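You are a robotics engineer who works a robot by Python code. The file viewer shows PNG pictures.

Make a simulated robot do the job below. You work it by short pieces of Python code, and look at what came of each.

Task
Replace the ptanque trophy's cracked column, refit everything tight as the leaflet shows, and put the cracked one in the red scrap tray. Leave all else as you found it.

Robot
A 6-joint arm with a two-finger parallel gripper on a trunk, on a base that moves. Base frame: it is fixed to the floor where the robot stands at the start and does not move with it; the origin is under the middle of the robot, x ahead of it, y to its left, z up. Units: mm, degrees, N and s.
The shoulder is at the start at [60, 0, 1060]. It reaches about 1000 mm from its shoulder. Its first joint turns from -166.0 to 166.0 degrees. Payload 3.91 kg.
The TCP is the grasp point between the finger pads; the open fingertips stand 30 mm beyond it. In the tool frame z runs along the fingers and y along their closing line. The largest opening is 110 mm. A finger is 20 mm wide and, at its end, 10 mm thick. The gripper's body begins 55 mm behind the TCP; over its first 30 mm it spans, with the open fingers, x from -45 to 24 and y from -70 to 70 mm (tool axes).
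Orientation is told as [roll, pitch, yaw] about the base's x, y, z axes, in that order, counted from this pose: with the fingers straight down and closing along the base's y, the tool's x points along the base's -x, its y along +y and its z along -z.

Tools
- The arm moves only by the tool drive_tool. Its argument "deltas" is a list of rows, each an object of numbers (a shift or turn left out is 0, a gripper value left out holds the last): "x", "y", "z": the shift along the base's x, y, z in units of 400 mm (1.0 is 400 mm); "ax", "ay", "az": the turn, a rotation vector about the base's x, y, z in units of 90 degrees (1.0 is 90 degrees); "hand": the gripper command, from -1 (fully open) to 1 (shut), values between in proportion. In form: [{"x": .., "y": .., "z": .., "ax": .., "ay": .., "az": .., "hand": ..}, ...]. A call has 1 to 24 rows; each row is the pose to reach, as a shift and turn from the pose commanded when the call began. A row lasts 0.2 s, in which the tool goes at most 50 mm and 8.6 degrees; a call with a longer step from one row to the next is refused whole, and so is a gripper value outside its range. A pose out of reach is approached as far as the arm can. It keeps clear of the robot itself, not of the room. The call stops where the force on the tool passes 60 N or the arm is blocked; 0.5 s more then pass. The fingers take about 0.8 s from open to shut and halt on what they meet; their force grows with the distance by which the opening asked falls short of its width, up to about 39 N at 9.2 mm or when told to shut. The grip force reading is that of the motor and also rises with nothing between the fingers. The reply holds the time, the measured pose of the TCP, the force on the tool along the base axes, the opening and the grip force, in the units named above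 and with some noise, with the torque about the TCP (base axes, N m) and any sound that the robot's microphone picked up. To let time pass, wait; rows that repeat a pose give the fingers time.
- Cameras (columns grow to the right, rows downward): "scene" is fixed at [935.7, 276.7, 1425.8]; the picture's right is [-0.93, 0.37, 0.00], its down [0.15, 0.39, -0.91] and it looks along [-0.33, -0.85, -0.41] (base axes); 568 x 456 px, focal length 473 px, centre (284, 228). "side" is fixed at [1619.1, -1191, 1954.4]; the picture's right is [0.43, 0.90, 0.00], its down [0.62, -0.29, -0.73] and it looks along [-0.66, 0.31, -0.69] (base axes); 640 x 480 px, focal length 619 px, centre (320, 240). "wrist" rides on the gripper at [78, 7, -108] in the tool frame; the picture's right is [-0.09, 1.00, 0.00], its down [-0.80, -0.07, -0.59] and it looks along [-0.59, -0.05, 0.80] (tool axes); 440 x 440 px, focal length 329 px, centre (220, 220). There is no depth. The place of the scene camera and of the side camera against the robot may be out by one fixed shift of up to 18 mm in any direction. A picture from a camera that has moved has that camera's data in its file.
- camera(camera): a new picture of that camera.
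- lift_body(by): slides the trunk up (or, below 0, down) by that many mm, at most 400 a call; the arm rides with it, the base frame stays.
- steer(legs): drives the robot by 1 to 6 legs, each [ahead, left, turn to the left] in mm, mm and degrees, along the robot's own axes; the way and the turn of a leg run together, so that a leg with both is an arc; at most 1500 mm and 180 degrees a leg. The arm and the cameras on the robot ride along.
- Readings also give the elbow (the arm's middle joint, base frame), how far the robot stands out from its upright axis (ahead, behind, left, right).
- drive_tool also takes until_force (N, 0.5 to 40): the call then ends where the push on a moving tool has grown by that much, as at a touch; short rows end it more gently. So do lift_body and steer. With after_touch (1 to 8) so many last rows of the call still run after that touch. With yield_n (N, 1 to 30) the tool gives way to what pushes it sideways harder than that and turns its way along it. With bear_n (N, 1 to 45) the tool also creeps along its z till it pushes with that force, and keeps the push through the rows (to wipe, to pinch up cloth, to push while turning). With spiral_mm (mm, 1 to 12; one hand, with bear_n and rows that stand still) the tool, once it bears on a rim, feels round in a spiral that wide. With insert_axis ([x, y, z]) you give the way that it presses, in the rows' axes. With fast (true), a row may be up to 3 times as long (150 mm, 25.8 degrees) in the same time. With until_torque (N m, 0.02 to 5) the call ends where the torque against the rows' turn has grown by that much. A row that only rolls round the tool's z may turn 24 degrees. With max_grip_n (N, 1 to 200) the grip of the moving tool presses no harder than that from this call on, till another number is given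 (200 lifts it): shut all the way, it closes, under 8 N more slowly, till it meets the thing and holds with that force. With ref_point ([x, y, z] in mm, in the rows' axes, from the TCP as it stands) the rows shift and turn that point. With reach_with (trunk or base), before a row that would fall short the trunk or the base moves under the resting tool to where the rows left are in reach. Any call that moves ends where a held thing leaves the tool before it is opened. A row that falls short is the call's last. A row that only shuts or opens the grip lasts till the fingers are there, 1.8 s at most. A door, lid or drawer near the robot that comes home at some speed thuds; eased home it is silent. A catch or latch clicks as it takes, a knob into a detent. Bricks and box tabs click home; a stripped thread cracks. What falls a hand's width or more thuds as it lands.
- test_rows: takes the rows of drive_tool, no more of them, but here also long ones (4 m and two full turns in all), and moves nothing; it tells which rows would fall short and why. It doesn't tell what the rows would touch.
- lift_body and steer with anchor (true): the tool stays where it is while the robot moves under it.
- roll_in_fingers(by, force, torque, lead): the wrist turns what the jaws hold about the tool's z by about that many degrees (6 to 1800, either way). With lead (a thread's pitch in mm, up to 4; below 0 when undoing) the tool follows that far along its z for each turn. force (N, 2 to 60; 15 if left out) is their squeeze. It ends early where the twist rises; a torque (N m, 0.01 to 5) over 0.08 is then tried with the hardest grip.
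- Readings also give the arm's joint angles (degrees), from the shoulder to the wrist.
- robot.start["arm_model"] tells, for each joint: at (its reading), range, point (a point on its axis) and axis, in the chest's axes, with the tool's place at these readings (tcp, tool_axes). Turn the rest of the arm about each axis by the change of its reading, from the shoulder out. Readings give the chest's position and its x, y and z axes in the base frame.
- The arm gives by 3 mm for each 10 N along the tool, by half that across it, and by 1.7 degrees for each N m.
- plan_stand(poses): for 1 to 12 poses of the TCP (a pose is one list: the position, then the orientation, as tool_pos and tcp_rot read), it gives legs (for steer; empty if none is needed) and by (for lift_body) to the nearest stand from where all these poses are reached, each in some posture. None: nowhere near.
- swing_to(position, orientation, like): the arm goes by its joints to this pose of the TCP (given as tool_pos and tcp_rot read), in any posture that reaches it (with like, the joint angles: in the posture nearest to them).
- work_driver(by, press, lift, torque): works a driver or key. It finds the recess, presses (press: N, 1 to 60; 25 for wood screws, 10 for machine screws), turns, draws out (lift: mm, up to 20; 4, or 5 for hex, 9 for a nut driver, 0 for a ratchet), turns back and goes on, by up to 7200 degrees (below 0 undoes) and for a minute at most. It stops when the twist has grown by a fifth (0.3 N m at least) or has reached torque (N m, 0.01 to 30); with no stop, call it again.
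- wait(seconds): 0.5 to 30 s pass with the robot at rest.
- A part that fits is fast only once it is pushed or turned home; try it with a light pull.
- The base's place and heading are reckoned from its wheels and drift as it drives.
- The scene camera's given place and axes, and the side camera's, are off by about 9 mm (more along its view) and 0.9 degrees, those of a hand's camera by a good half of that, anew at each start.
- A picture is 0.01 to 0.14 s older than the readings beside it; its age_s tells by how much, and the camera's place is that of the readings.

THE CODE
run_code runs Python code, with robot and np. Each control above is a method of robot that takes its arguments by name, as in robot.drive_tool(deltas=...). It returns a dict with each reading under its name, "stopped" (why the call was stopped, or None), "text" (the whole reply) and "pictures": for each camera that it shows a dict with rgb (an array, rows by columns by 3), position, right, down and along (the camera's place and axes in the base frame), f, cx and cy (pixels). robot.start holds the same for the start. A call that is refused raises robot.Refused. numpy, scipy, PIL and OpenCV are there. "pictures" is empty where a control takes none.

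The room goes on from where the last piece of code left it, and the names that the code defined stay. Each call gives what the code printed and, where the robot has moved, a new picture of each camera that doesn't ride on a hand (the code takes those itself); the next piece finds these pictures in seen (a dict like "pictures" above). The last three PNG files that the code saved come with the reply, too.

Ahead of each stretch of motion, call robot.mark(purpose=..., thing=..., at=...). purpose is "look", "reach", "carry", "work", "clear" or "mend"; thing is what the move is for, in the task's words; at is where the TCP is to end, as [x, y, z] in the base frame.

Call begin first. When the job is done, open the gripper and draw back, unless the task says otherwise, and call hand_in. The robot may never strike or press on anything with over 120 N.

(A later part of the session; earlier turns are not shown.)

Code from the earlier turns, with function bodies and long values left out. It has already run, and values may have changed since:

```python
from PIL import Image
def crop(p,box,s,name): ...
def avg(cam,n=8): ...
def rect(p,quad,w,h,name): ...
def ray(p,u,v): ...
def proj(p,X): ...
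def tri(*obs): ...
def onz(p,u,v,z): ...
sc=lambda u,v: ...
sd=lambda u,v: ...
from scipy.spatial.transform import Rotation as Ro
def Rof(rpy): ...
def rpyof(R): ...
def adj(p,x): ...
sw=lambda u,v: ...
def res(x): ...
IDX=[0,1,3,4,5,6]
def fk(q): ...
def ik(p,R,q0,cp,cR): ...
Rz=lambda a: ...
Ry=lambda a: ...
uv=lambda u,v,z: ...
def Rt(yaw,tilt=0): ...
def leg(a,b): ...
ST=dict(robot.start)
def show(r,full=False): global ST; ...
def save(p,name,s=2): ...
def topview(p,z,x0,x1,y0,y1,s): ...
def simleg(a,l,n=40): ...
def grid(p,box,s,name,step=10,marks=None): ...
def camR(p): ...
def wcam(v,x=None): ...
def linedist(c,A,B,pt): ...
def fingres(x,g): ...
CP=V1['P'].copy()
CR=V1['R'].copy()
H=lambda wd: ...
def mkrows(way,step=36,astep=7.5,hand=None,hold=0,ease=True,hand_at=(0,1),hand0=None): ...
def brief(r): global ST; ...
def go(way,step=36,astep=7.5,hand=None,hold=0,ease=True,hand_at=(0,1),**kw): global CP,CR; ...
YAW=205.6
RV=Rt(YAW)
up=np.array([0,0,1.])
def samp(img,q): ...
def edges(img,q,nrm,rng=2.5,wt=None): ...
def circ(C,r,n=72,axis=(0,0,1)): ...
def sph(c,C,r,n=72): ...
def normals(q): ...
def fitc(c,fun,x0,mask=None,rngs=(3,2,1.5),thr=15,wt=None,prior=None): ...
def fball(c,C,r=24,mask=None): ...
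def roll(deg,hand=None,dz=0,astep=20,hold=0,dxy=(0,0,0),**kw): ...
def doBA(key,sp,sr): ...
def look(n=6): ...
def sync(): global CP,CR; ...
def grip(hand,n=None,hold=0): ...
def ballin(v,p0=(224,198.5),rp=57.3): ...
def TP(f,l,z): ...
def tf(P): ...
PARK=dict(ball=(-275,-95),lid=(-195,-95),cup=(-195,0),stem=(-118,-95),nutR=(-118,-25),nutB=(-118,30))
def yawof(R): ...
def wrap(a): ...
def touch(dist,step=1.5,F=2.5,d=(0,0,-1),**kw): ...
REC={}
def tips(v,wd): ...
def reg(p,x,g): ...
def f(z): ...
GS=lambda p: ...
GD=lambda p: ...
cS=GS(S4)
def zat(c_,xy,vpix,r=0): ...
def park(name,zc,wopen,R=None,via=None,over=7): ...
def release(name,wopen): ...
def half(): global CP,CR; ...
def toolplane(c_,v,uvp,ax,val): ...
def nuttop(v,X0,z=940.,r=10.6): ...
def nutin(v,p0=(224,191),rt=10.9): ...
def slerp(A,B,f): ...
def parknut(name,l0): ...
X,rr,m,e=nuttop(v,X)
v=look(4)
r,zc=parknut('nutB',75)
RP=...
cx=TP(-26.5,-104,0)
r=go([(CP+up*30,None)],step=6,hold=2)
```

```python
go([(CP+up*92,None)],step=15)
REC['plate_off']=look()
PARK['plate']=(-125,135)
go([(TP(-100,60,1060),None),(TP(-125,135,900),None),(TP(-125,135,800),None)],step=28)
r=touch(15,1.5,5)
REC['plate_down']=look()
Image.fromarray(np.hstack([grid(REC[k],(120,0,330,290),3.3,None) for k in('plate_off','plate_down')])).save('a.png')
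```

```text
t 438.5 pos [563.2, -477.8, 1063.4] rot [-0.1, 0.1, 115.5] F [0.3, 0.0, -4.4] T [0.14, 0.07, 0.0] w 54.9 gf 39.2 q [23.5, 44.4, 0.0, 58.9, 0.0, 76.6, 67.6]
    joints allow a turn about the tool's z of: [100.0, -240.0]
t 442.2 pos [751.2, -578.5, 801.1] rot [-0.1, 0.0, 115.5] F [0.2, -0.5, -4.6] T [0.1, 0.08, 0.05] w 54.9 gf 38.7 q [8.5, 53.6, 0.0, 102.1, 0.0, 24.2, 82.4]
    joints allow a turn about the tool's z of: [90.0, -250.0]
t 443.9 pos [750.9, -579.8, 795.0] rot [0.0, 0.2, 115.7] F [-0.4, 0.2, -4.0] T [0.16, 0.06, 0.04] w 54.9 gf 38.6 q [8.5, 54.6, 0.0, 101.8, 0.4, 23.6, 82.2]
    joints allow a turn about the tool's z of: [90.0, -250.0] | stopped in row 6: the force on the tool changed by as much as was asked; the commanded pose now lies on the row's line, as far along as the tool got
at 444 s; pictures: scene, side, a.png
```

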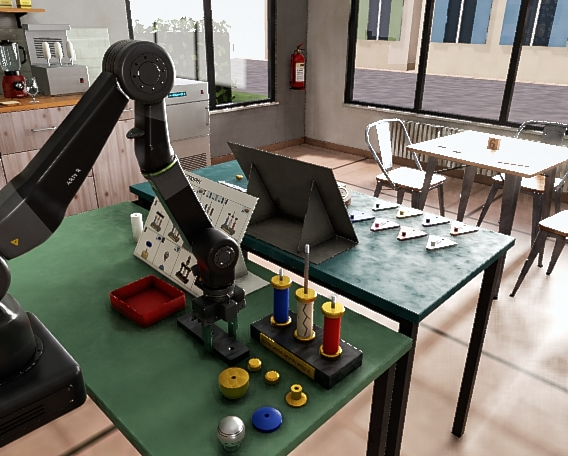

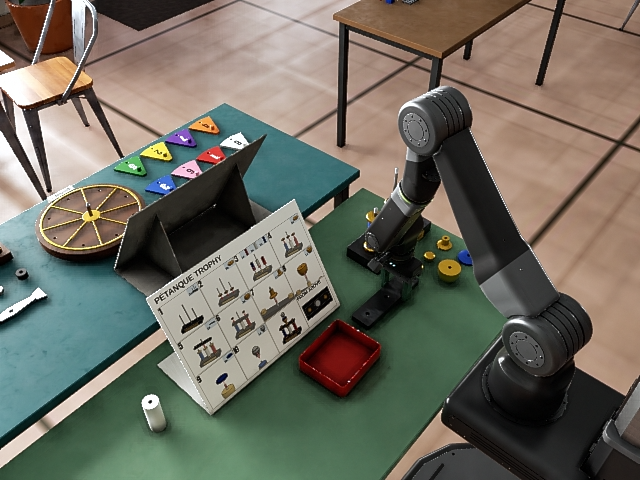

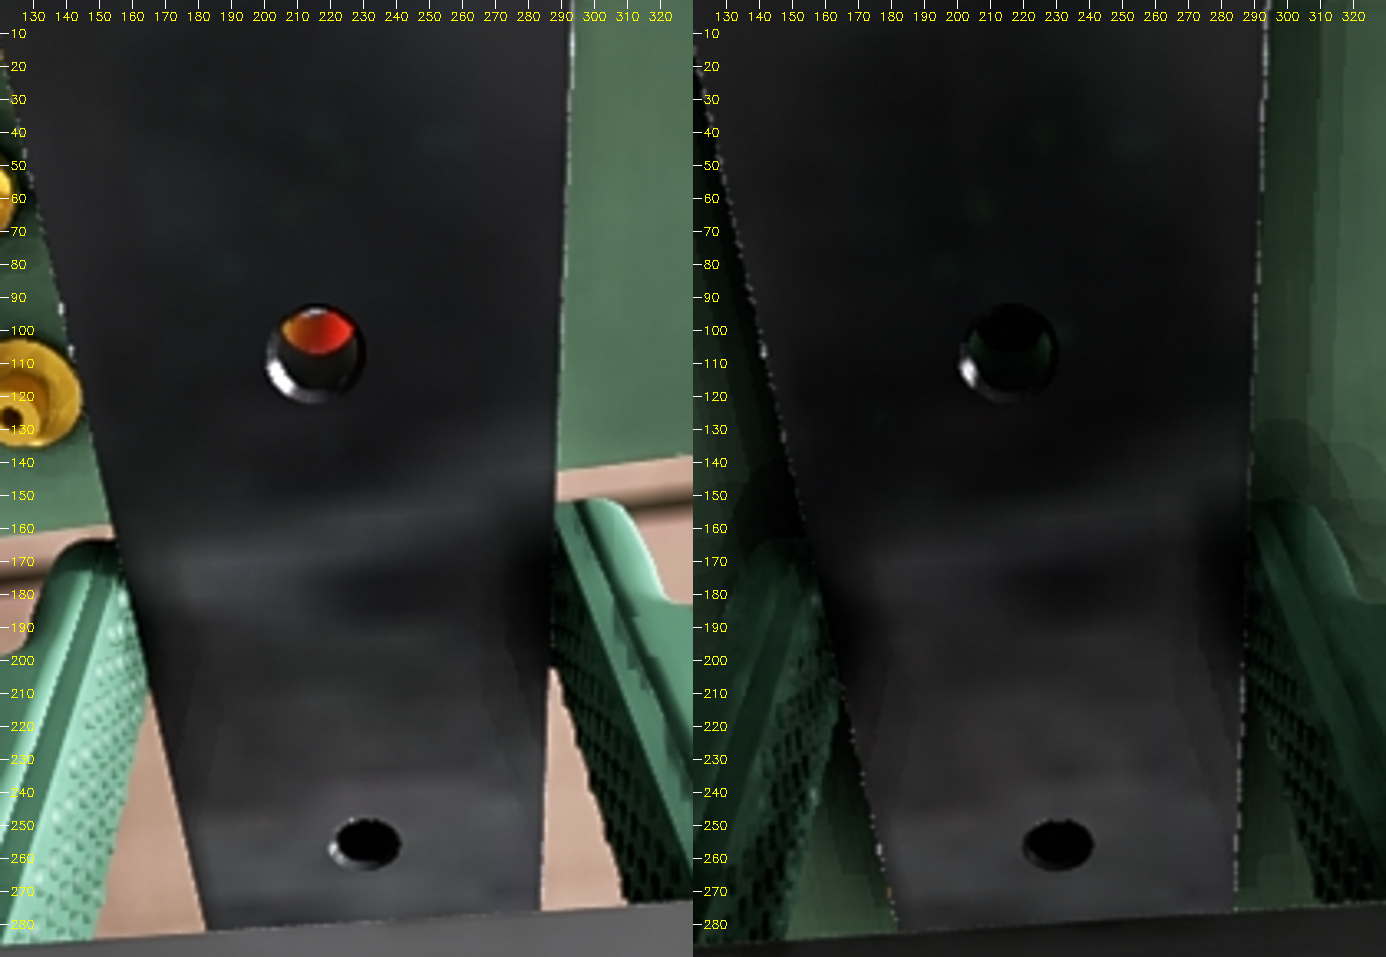

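```python
go([(CP-up*2,None)],hold=1)
release("trophy's top plate",72);REC['plate_park']=look()
S7=avg('scene',8);D7=avg('side',8)
grid(S7,(262,236,352,366),9,'a.png',5)
grid(D7,(130,385,180,440),16,'b.png',5)
grid(S7,(120,205,160,250),16,'c.png',5)
```

```text
t 444.5 pos [750.4, -579.6, 793.6] rot [0.0, 0.2, 115.6] F [0.2, -1.5, 2.4] T [-0.11, -0.09, 0.02] w 54.9 gf 39.0 q [8.5, 54.7, 0.0, 101.5, 0.4, 23.7, 82.1]
    joints allow a turn about the tool's z of: [90.0, -250.0]
t 446.2 pos [750.9, -579.7, 793.6] rot [0.0, 0.1, 115.7] F [-0.3, -0.1, -0.3] T [-0.02, -0.02, 0.02] w 71.8 gf 0.0 q [8.5, 54.7, 0.0, 101.6, 0.3, 23.7, 82.2]
    mean force: [-0.19, 0.16, -1.18] | joints allow a turn about the tool's z of: [90.0, -250.0]
at 446 s; pictures: scene, side, a.png, b.png, c.png
```

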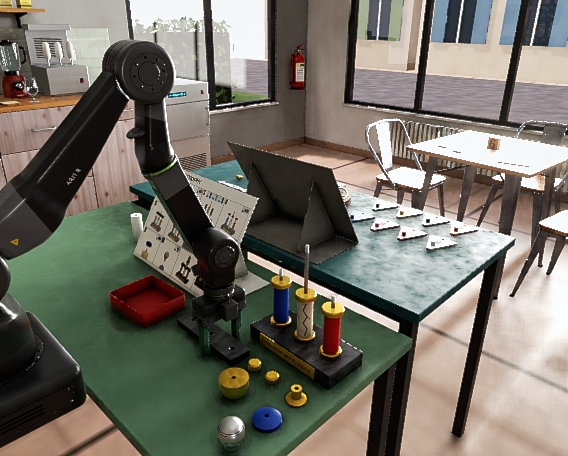

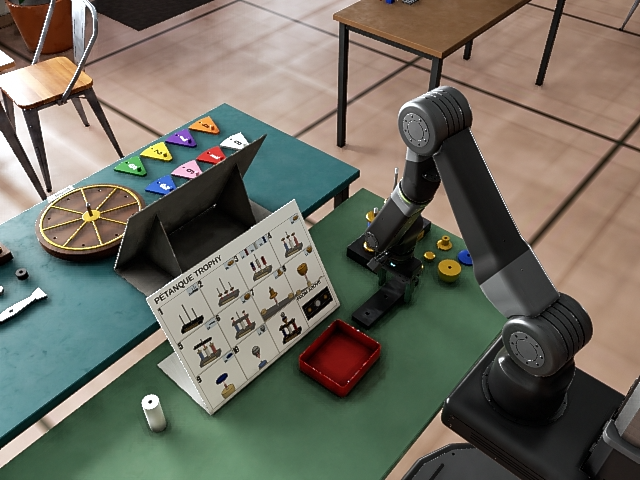

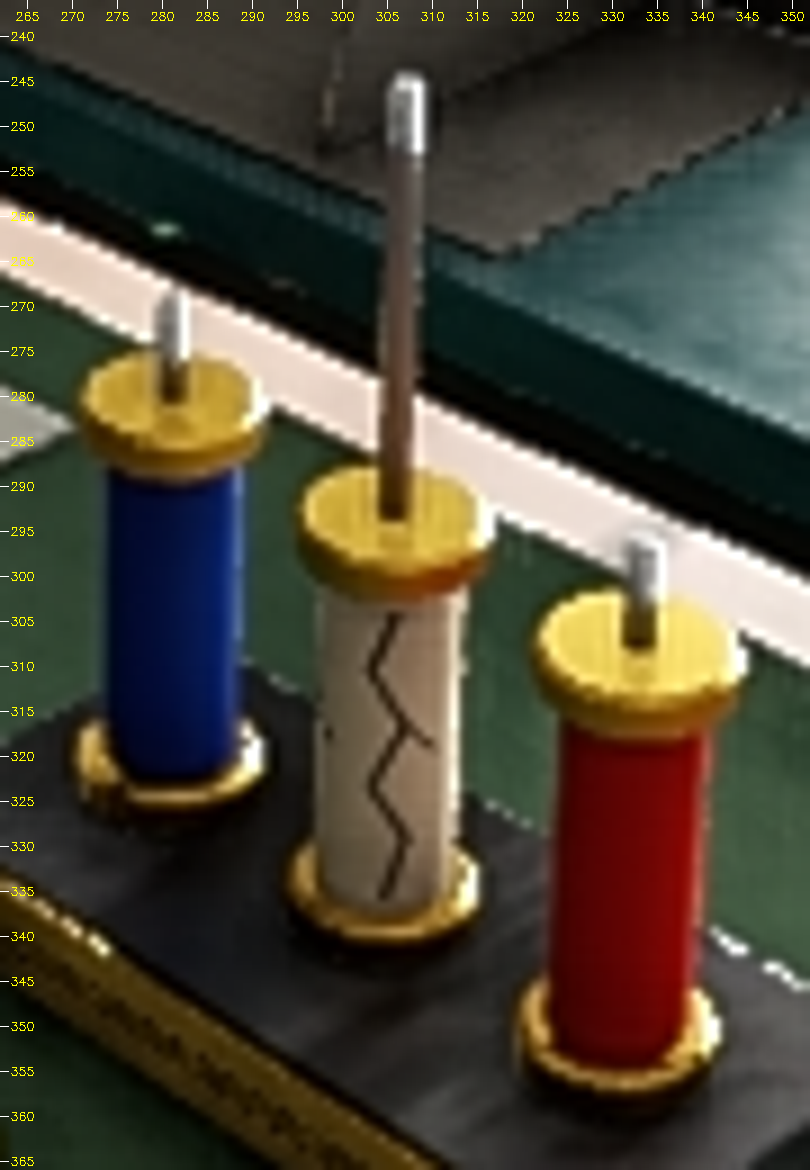

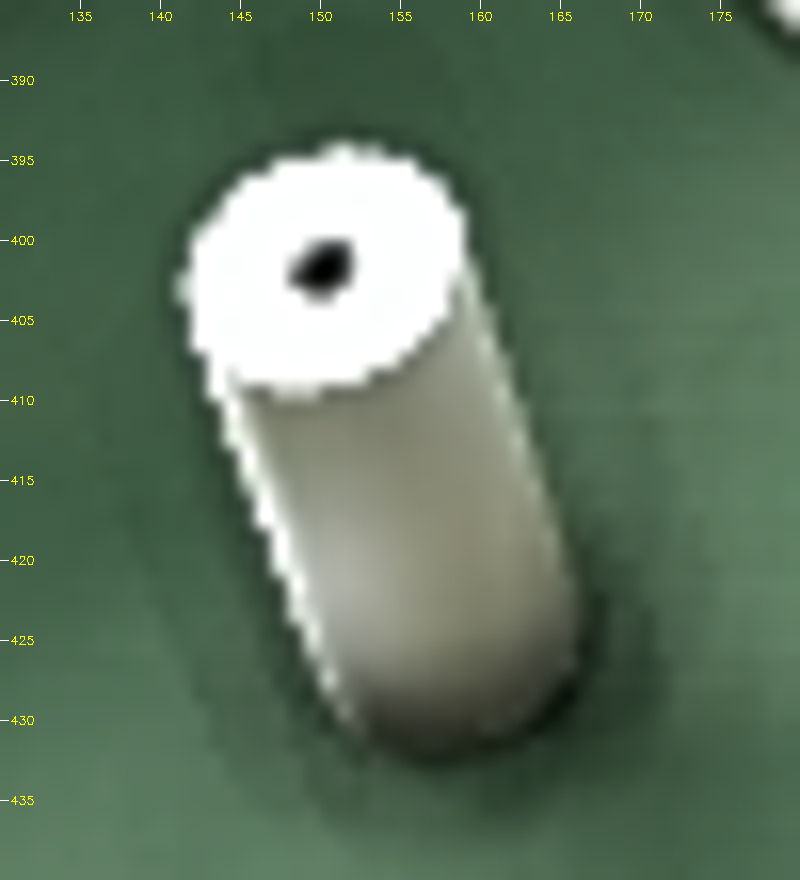

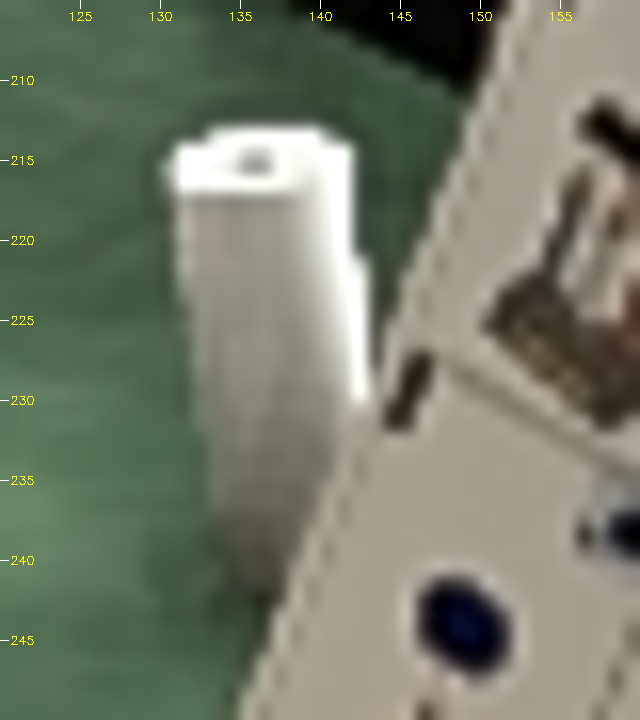

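```python
def RC(dyaw=0,tilt=60): return Rt(YAW+dyaw,tilt)@Rz(180)
def chest(): return np.array(ST['chest position']),np.array(ST['chest axes']).T
cp,cR=chest()
if np.linalg.norm(cp+cR@fk(ST['joint angles'])[0]-ST['tool_pos'])>20: cR=cR.T
print(cp+cR@fk(ST['joint angles'])[0]-ST['tool_pos'])
def jpath(way,q0=None,P0=None,R0_=None,show_=True):
    global CP,CR
    sv=CP,CR
    if P0 is not None: CP,CR=P0,R0_
    rows,poses=mkrows(way,step=25,astep=6);CP,CR=sv
    q=np.array(ST['joint angles'] if q0 is None else q0,float)
    for i,(p,R) in enumerate(poses):
        q,e=ik(p,R,q,cp,cR)
        if show_ and (i%2==0 or i==len(poses)-1): print(np.round(tf(p)).astype(int),np.round(q[IDX]).astype(int),round(e,1))
    return q
way1=[(CP+up*50,None),(TP(-125,75,945),slerp(CR,RC(),.55)),(TP(-75,0,915),RC())]
q=jpath(way1+[(TP(0,0,872),RC()),(TP(0,0,1100),RC()),(TP(0,150,1090),RC(15)),(TP(0,180,1000),RC(18)),(TP(0,180,827),RC(18))])
rows,_=mkrows(way1);print(len(rows),robot.test_rows(deltas=rows)['text'])
for dy in (0,15,25):
  for n,p in [('spare',TP(6,773,827)),('spare up',TP(-120,760,1000))]:
    print(dy,n,[(np.round(a[IDX]).astype(int).tolist(),round(e,1)) for a,e in [ik(p,RC(dy),q0,cp,cR) for q0 in ([-40,60,0,70,80,-30,110],[-40,60,0,70,-100,30,-60])]])
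```

```text
[1.37 0.37 0.68]
[-124  137  805] [  9  53 102   0  25  82] 0.0
[-124  134  848] [ 10  47 102   3  30  81] 0.0
[-125  121  869] [ 15  44 102  15  30  75] 0.0
[-125  108  891] [ 20  40 101  27  31  69] 0.0
[-125   95  912] [ 25  38 101  39  32  65] 0.0
[-125   82  933] [ 30  35 102  50  33  61] 0.0
[-120   67  942] [ 35  35 102  62  34  56] 0.0
[-107   48  934] [ 39  39 101  77  35  49] 0.0
[-94  29 927] [ 43  42 100  91  38  42] 0.0
[-81  10 919] [ 46  46 100 105  41  36] 0.0
[-54   0 903] [ 45  51  98 114  41  33] 0.0
[-11   0 878] [ 42  56  92 117  39  33] 0.0
[  0   0 909] [ 40  52  91 113  36  40] 0.0
[  0   0 959] [ 39  45  91 105  34  51] 0.0
[   0    0 1009] [38 39 90 95 31 64] 0.0
[   0    0 1058] [36 33 89 84 30 78] 0.0
[   0    8 1099] [34 29 87 75 30 89] 0.0
[   0   58 1096] [30 27 90 77 31 86] 0.0
[   0  107 1093] [26 26 93 79 31 83] 0.0
[   0  152 1083] [22 26 95 82 31 79] 0.0
[   0  168 1036] [23 31 97 94 33 64] 0.0
[  0 180 989] [ 23  38  99 104  35  50] 0.0
[  0 180 939] [ 25  45 100 113  39  38] 0.0
[  0 180 889] [ 26  53  99 119  42  28] 0.0
[  0 180 839] [ 26  61  98 124  46  21] 0.0
[  0 180 827] [ 26  62  97 125  47  19] 0.0
17 every row is in reach
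0 spare [([-53, 74, 51, 100, -45, 111], np.float64(0.0)), ([-53, 76, 67, -99, 45, -42], np.float64(0.0))]
0 spare up [([-62, 50, 69, 107, -54, 106], np.float64(0.0)), ([-64, 52, 87, -86, 52, -49], np.float64(0.0))]
15 spare [([-51, 71, 58, 85, -32, 117], np.float64(0.0)), ([-47, 73, 74, -125, 36, -31], np.float64(0.0))]
15 spare up [([-60, 46, 76, 99, -39, 106], np.float64(0.0)), ([-59, 49, 94, -107, 40, -42], np.float64(0.0))]
25 spare [([-51, 70, 62, 69, -24, 127], np.float64(0.0)), ([-43, 72, 75, -146, 30, -21], np.float64(0.0))]
25 spare up [([-58, 45, 80, 91, -29, 108], np.float64(0.0)), ([-54, 47, 97, -125, 32, -34], np.float64(0.0))]
at 446 s; pictures: scene, side
```

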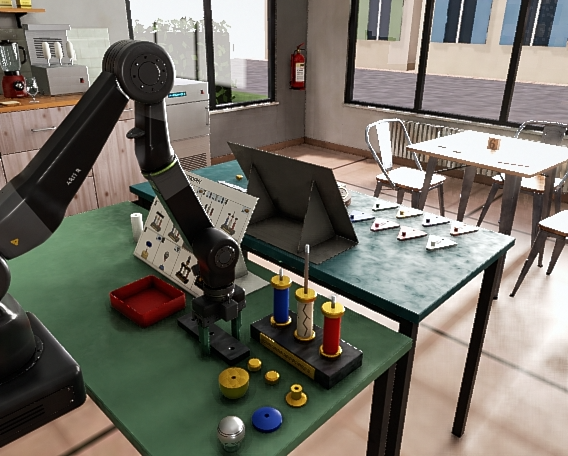

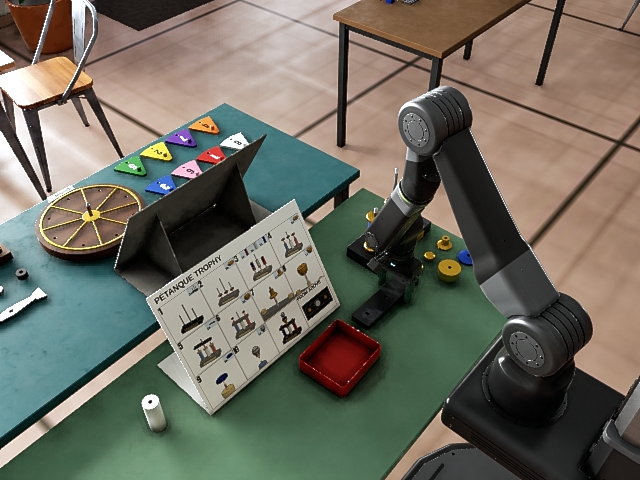

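```python
robot.mark(purpose='reach',thing="cracked white column",at=TP(0,0,872).tolist())
go([(CP+up*50,None),(TP(-125,75,945),slerp(CR,RC(),.55)),(TP(-75,0,915),RC()),(TP(-52,0,902),RC())],hand=H(52),hand_at=(.3,1))
V18=look();c_=wcam(V18);print(tf(V18['P']),np.degrees(Ro.from_matrix(V18['R']@RC().T).as_rotvec()))
mk=np.r_[circ(TP(0,0,910.5),22.5,24),circ(TP(0,75,910.5),22.5,24),circ(TP(0,-75,910.5),22.5,24),circ(TP(0,0,804),16.7,24)]
grid(V18,(20,0,420,300),3,'a.png',20,marks=proj(c_,mk))
```

```text
t 450.3 pos [625.2, -486.9, 900.9] rot [-0.7, 59.7, 24.7] F [0.3, 0.1, 0.9] T [0.01, 0.0, 0.03] w 52.1 gf 0.1 q [44.8, 51.1, 0.0, 97.5, 114.4, 41.0, 33.6]
    joints allow a turn about the tool's z of: [140.0, -200.0]
[-51.25  -0.73 900.9 ] [-0.19 -0.42 -0.29]
at 450 s; pictures: scene, side, a.png
```

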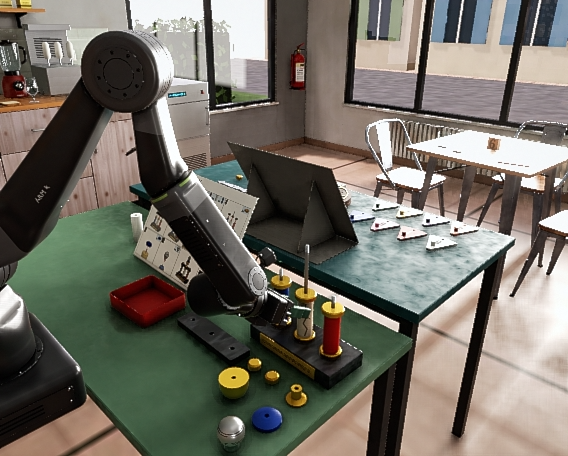

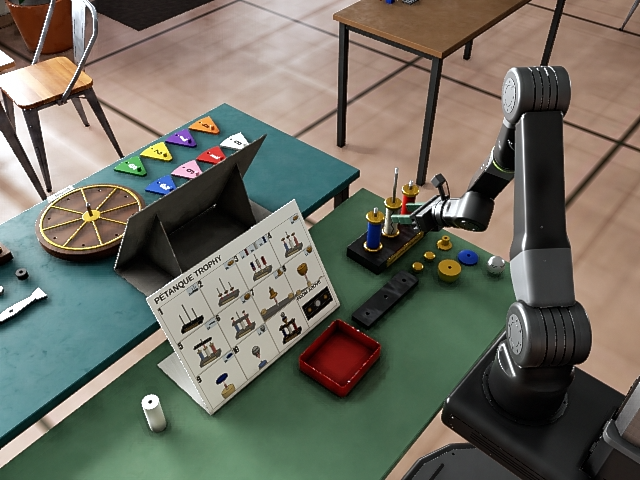

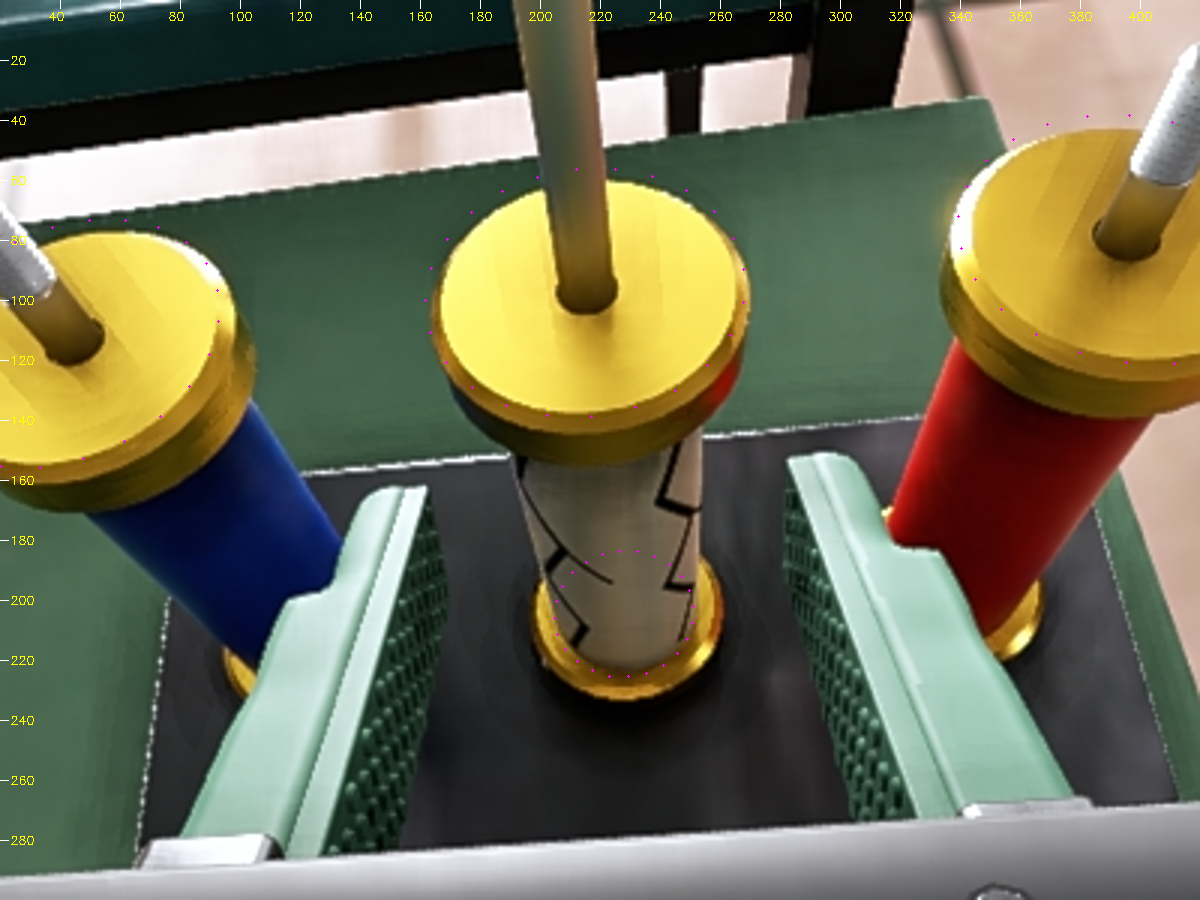

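```python
half()
go([(TP(-0.5,-0.2,872),RC())],step=18,hand=H(48))
r=grip(1,25,hold=2);REC['col_on']=look();v=REC['col_on'];c_=wcam(v)
print(tf(v['P']),np.degrees(Ro.from_matrix(v['R']@RC().T).as_rotvec()))
grid(v,(110,60,350,290),4.5,'a.png',10,marks=proj(c_,mk))
grid(avg('scene',4),(235,226,355,366),8,'b.png',5)
```

```text
t 451.6 pos [578.5, -508.8, 872.4] rot [-0.4, 60.0, 25.0] F [0.7, 0.1, 0.1] T [-0.02, 0.03, 0.0] w 47.8 gf 0.0 q [40.7, 56.9, 0.0, 90.4, 117.8, 38.7, 33.6]
    joints allow a turn about the tool's z of: [140.0, -200.0]
t 453.1 pos [578.9, -509.0, 872.5] rot [-0.2, 60.0, 25.3] F [0.9, -0.3, 0.0] T [0.0, -0.03, 0.01] w 34.2 gf 22.6 q [40.7, 56.9, 0.0, 90.5, 118.1, 38.8, 33.2]
    mean force: [-0.03, 0.08, 0.29] | joints allow a turn about the tool's z of: [140.0, -200.0]
[  0.06  -0.8  872.5 ] [-0.09 -0.04 -0.13]
at 453 s; pictures: scene, side, a.png, b.png
```

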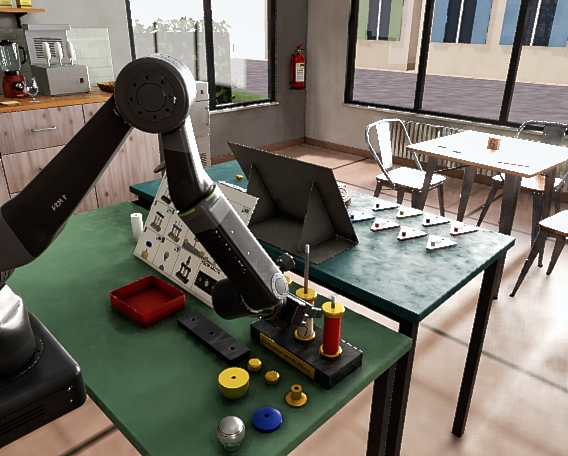

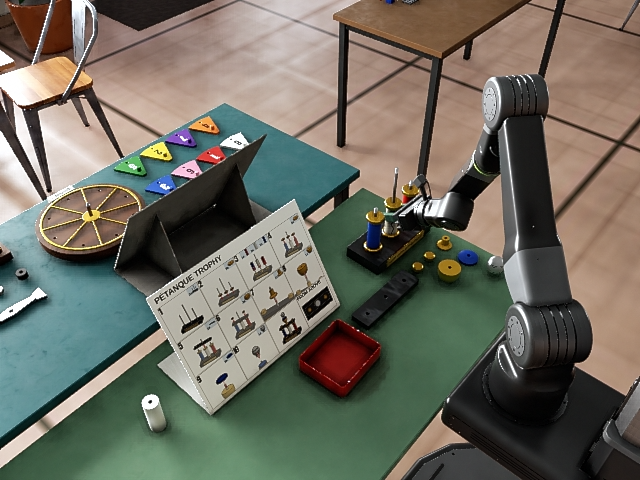

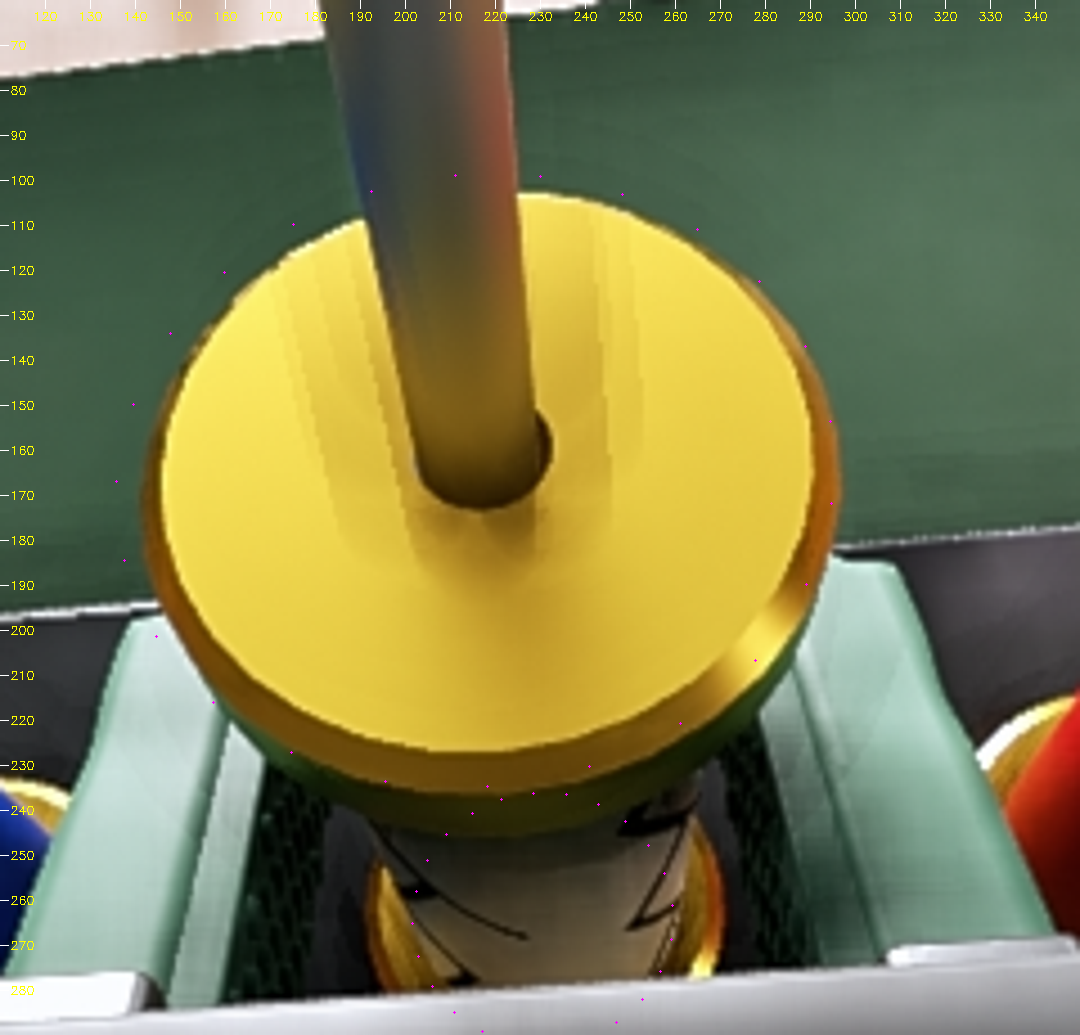

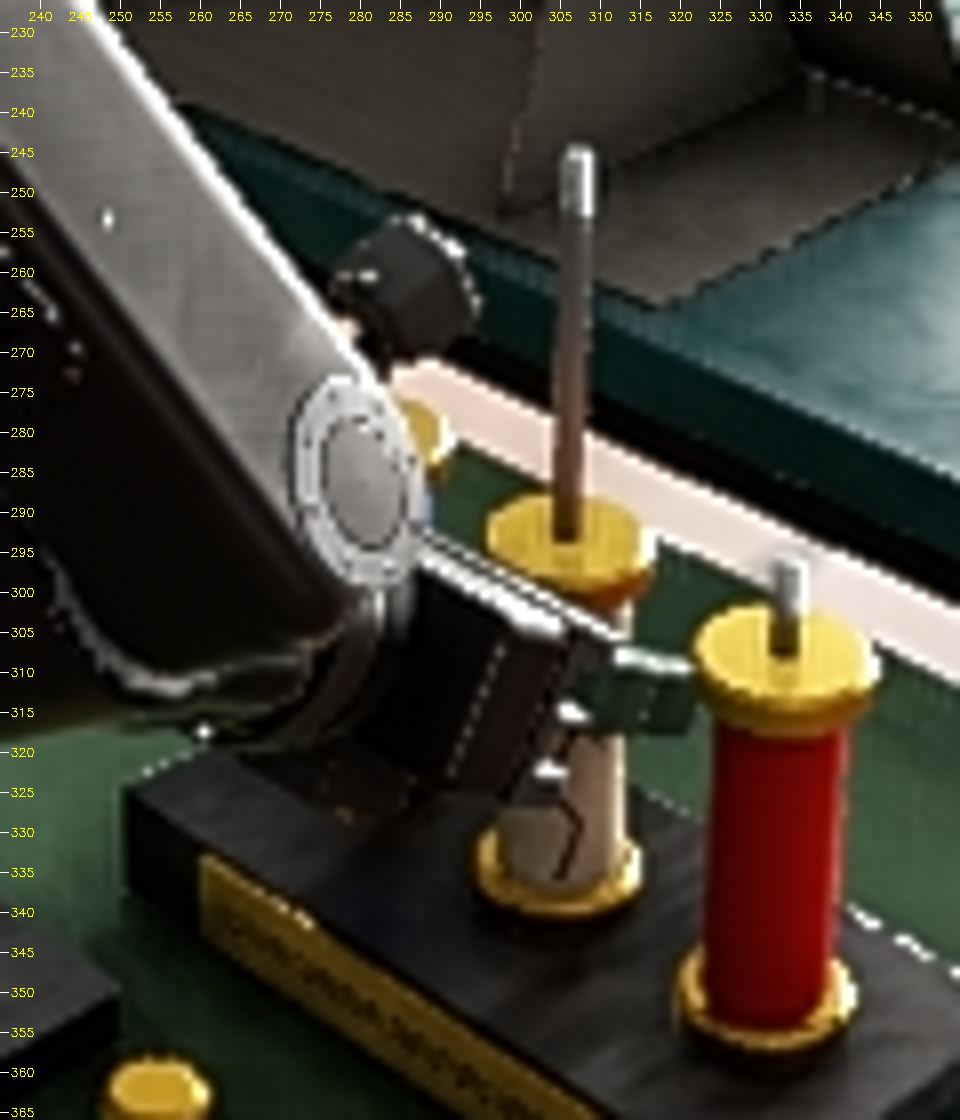

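```python
robot.mark(purpose='carry',thing="cracked white column, with its top ring (off the rod)",at=TP(0,180,827).tolist())
r=go([(CP+up*206,None)],step=10,until_force=9)
REC['col_top']=look();v=REC['col_top'];c_=wcam(v)
print(tf(v['P']),np.degrees(Ro.from_matrix(v['R']@RC().T).as_rotvec()))
grid(v,(110,60,350,290),4.5,'a.png',10)
grid(avg('scene',4),(235,166,355,366),5.5,'b.png',10)
```

```text
t 461.8 pos [579.8, -508.0, 1078.5] rot [-0.1, 60.0, 25.3] F [-0.5, 0.3, -0.8] T [-0.01, -0.04, 0.01] w 34.2 gf 22.0 q [35.2, 30.8, 0.0, 88.3, 80.1, 29.6, 82.8]
    joints allow a turn about the tool's z of: [90.0, -250.0]
[  -1.19   -1.32 1078.5 ] [-0.05 -0.02 -0.21]
at 462 s; pictures: scene, side, a.png, b.png
```

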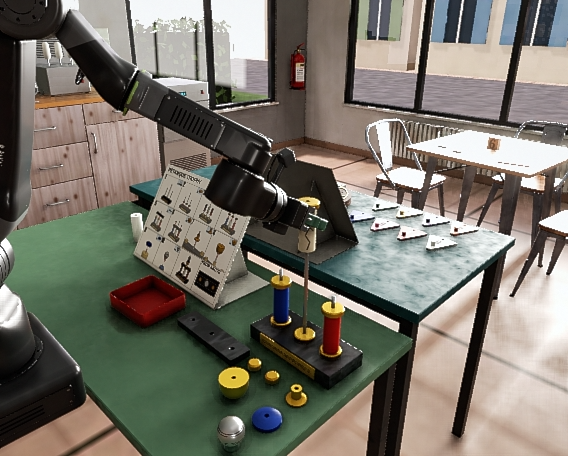

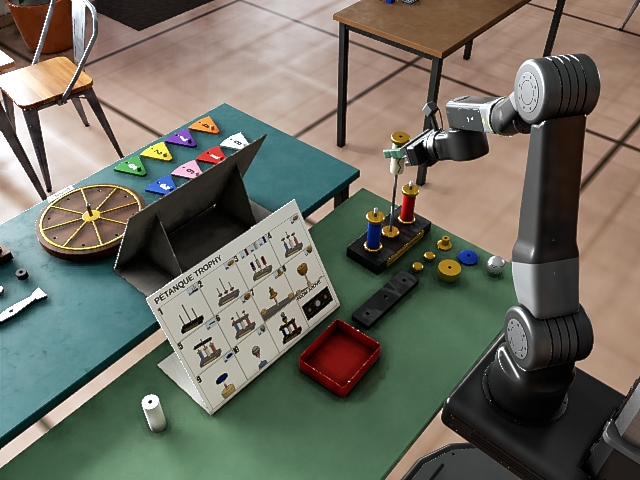

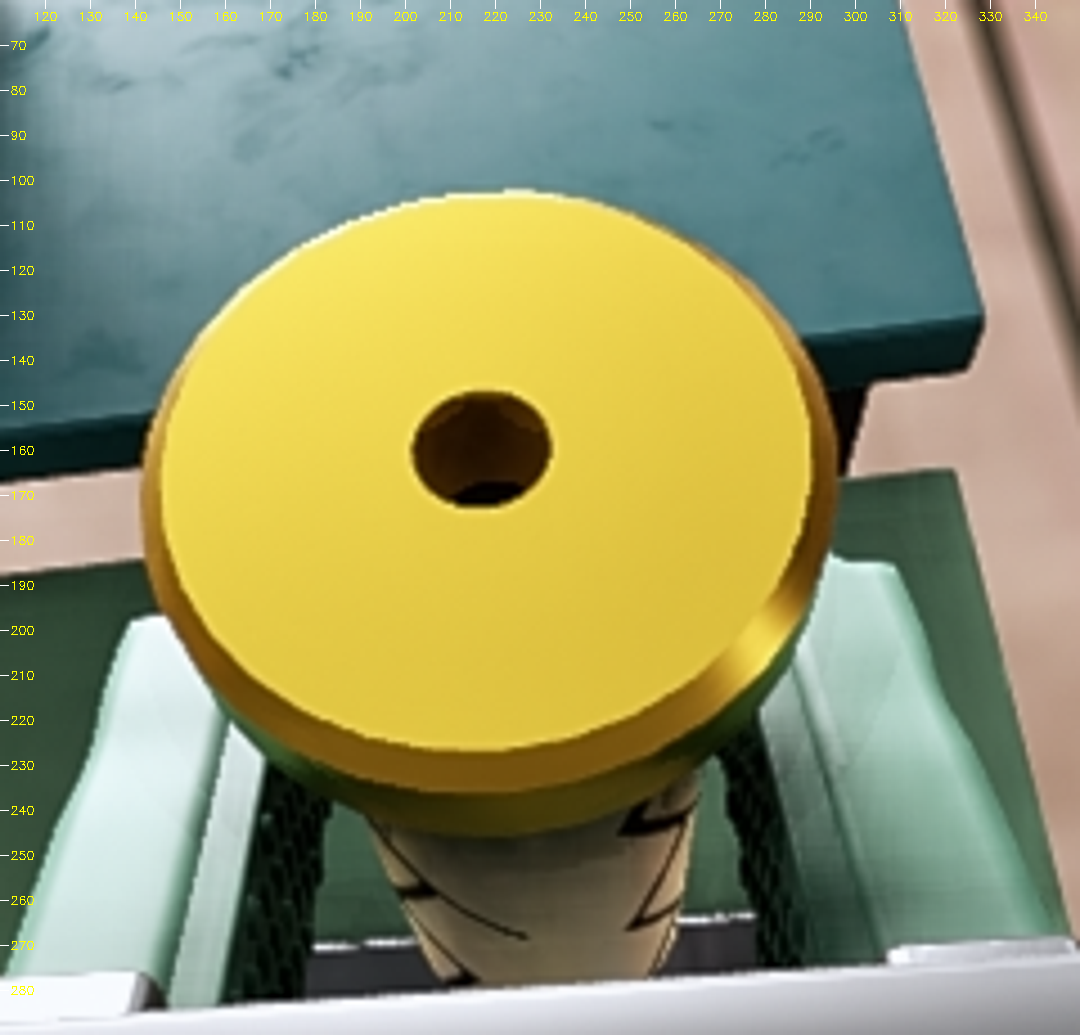

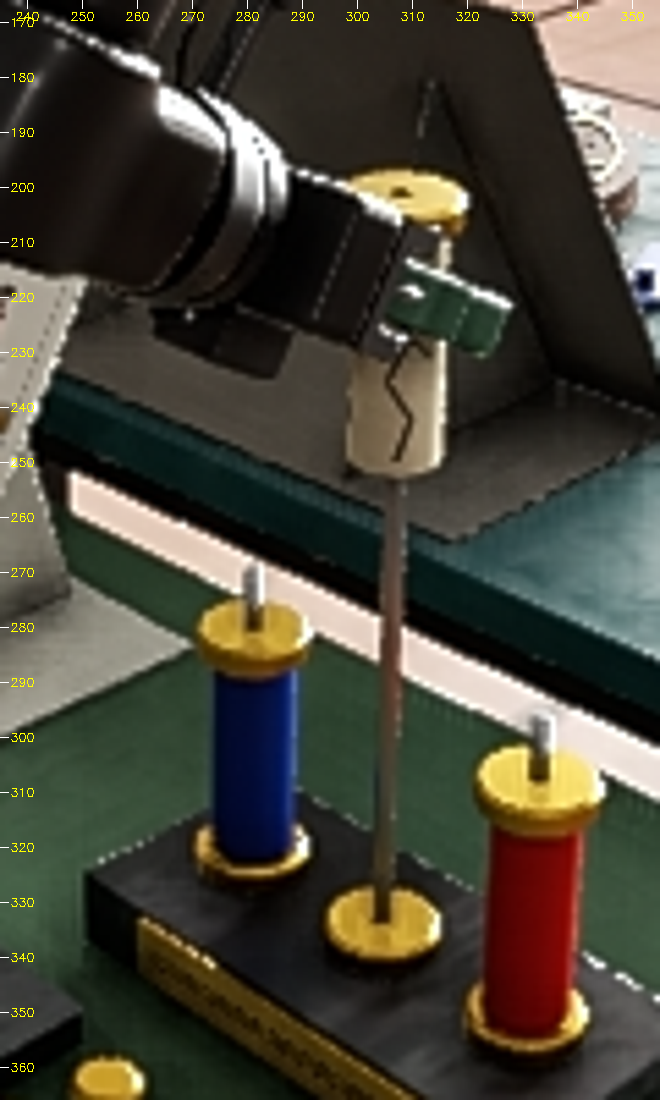

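```python
PARK['col']=(0,182)
go([(CP+up*24,None),(TP(0,150,1090),RC(15)),(TP(0,182,1010),RC(18)),(TP(0,182,836),RC(18))],step=21)
r=touch(16,1.5,2.5)
REC['col_down']=look();v=REC['col_down']
print(tf(v['P']),np.degrees(Ro.from_matrix(v['R']@RC(18).T).as_rotvec()))
grid(v,(110,60,350,290),4.5,'a.png',10)
```

```text
t 466.7 pos [657.9, -670.9, 836.4] rot [0.0, 60.0, 43.8] F [0.4, 0.4, -1.6] T [-0.03, 0.03, 0.04] w 34.2 gf 22.8 q [26.1, 60.9, 0.0, 97.9, 124.4, 45.9, 20.2]
    joints allow a turn about the tool's z of: [150.0, -190.0]
t 469.0 pos [658.0, -672.8, 824.5] rot [-0.1, 59.8, 43.7] F [-0.3, -0.3, -0.6] T [0.0, -0.01, 0.04] w 34.2 gf 23.4 q [26.1, 62.5, 0.0, 97.4, 125.2, 46.6, 18.8]
    joints allow a turn about the tool's z of: [150.0, -190.0] | stopped in row 9: the force on the tool changed by as much as was asked; the commanded pose now lies on the row's line, as far along as the tool got
[ -0.5  181.09 824.5 ] [ 0.1  -0.18  0.19]
at 469 s; pictures: scene, side, a.png
```

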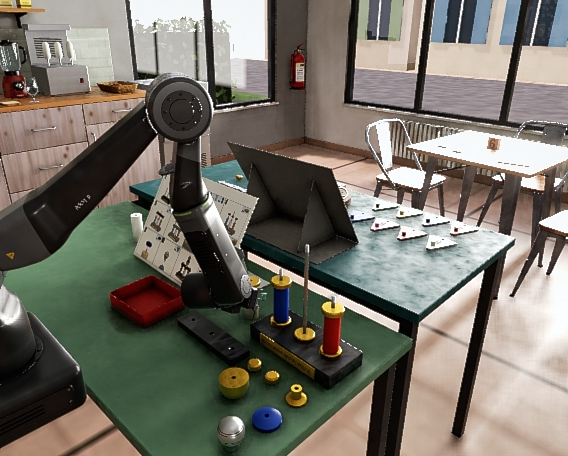

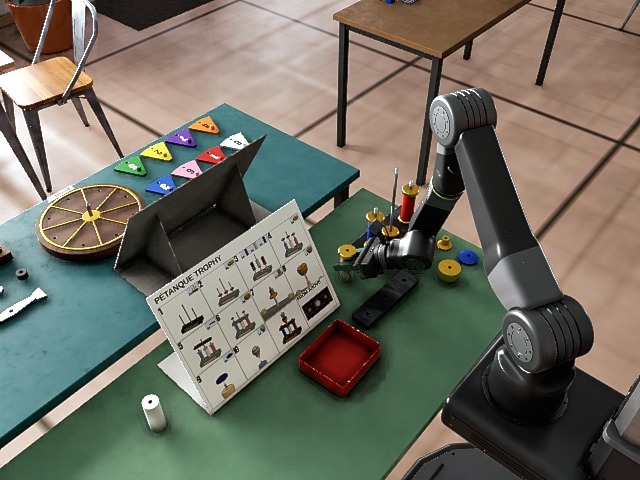

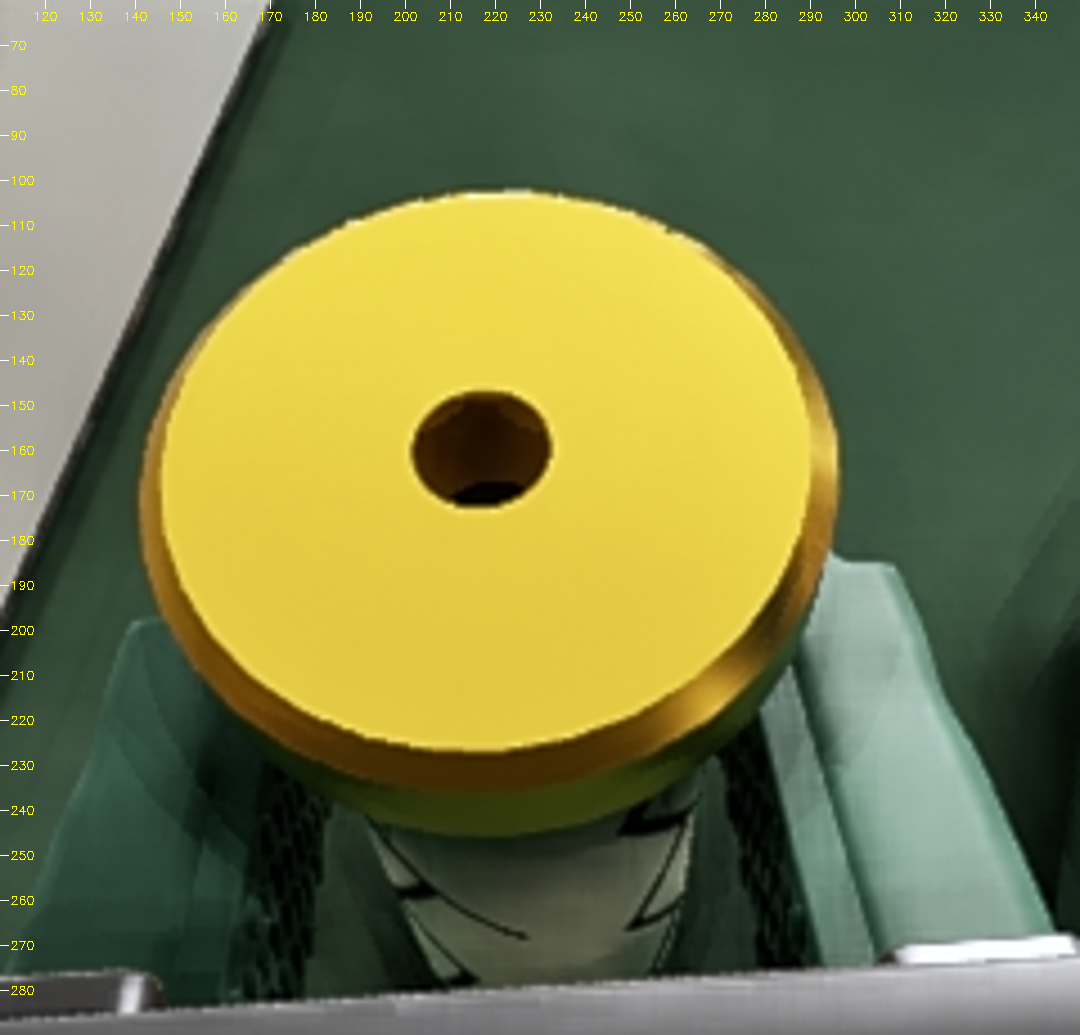

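```python
release("cracked white column",58);REC['col_park']=look()
tz=lambda R:R[:,2]
go([(CP-tz(CR)*65,None),(TP(-105,160,950),RC(18))],step=30)
grid(REC['col_park'],(110,60,350,290),3,'a.png',10)
cD=GD(D7);SP,er=tri((GS(S7),(136,215.2)),(cD,(150.2,401.8)));print('spare',tf(SP),er,tf(onz(cD,150.2,401.8,854)),tf(onz(cD,158.3,425.3,758.5)))
HB=np.array([[sx,sy,30] for sx in(-10,10) for sy in(-40,40)]+[[sx,sy,sz] for sx in(-24,24) for sy in(-57,57) for sz in(-55,-100)]+[[-45,0,-60],[110,4,-118],[85,4,-97]])
def leafclear(Q):
    # distance in front of the leaflet's face, within its width
    t=np.array([tf(q) for q in Q]);n=np.array([-262,0,150.]);n/=np.linalg.norm(n)
    d=(t-[-56,0,762])@n;side=np.maximum(260-t[:,1],t[:,1]-688);top=t[:,2]-1030
    return np.maximum(np.maximum(d,side),top).min()
def simswing(q0,q1,extra=None):
    for f_ in np.linspace(0,1,11):
        q=np.array(q0)*(1-f_)+np.array(q1)*f_;p,R=fk(q);p=cp+cR@p;R=cR@R
        Q=p+HB@R.T
        if extra is not None: Q=np.r_[Q,p+extra@R.T]
        print(np.round(tf(p)).astype(int),'tilt',round(np.degrees(np.arccos(-R[2,2]))),'zmin',round(Q[:,2].min()),'leaflet',round(leafclear(Q)))
RS=RC(12);PS1=TP(6,773,825)-tz(RS)*110+up*45
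qS,e=ik(PS1,RS,[-55,55,0,70,90,-35,110],cp,cR);print(tf(PS1),qS,e)
simswing(ST['joint angles'],qS)
```

```text
t 469.7 pos [657.8, -672.9, 824.8] rot [-0.2, 59.8, 43.6] F [-0.2, 0.3, 0.0] T [-0.01, -0.03, 0.01] w 58.0 gf 0.0 q [26.1, 62.5, 0.0, 97.4, 125.1, 46.5, 19.0]
    mean force: [0.05, 0.01, -0.44] | joints allow a turn about the tool's z of: [150.0, -190.0]
t 471.7 pos [743.9, -608.4, 949.3] rot [-0.2, 59.8, 43.6] F [0.3, 0.0, -0.5] T [-0.01, -0.01, 0.0] w 58.0 gf 0.0 q [35.3, 39.3, 0.0, 113.4, 109.1, 46.5, 30.1]
    joints allow a turn about the tool's z of: [140.0, -200.0]
spare [  6.66 773.61 850.93] [1.9, 1.9] [  2.43 774.9  854.  ] [  5.49 772.93 758.5 ]
[-87.18 753.19 925.  ] [-58.1   55.71   0.    73.31  91.47 -39.39 116.31] 4.930205802874027e-13
[-106  161  950] tilt 60 zmin 926 leaflet 119
[-79 199 927] tilt 53 zmin 900 leaflet 85
[-54 241 908] tilt 48 zmin 879 leaflet 45
[-31 288 893] tilt 44 zmin 863 leaflet 1
[-13 340 884] tilt 41 zmin 854 leaflet -20
[  1 399 879] tilt 40 zmin 848 leaflet -33
[  7 463 879] tilt 41 zmin 847 leaflet -37
[  3 533 884] tilt 44 zmin 852 leaflet -29
[-13 606 894] tilt 48 zmin 863 leaflet -10
[-43 681 907] tilt 54 zmin 879 leaflet 24
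[-87 753 925] tilt 60 zmin 901 leaflet 71
at 472 s; pictures: scene, side, a.png
```

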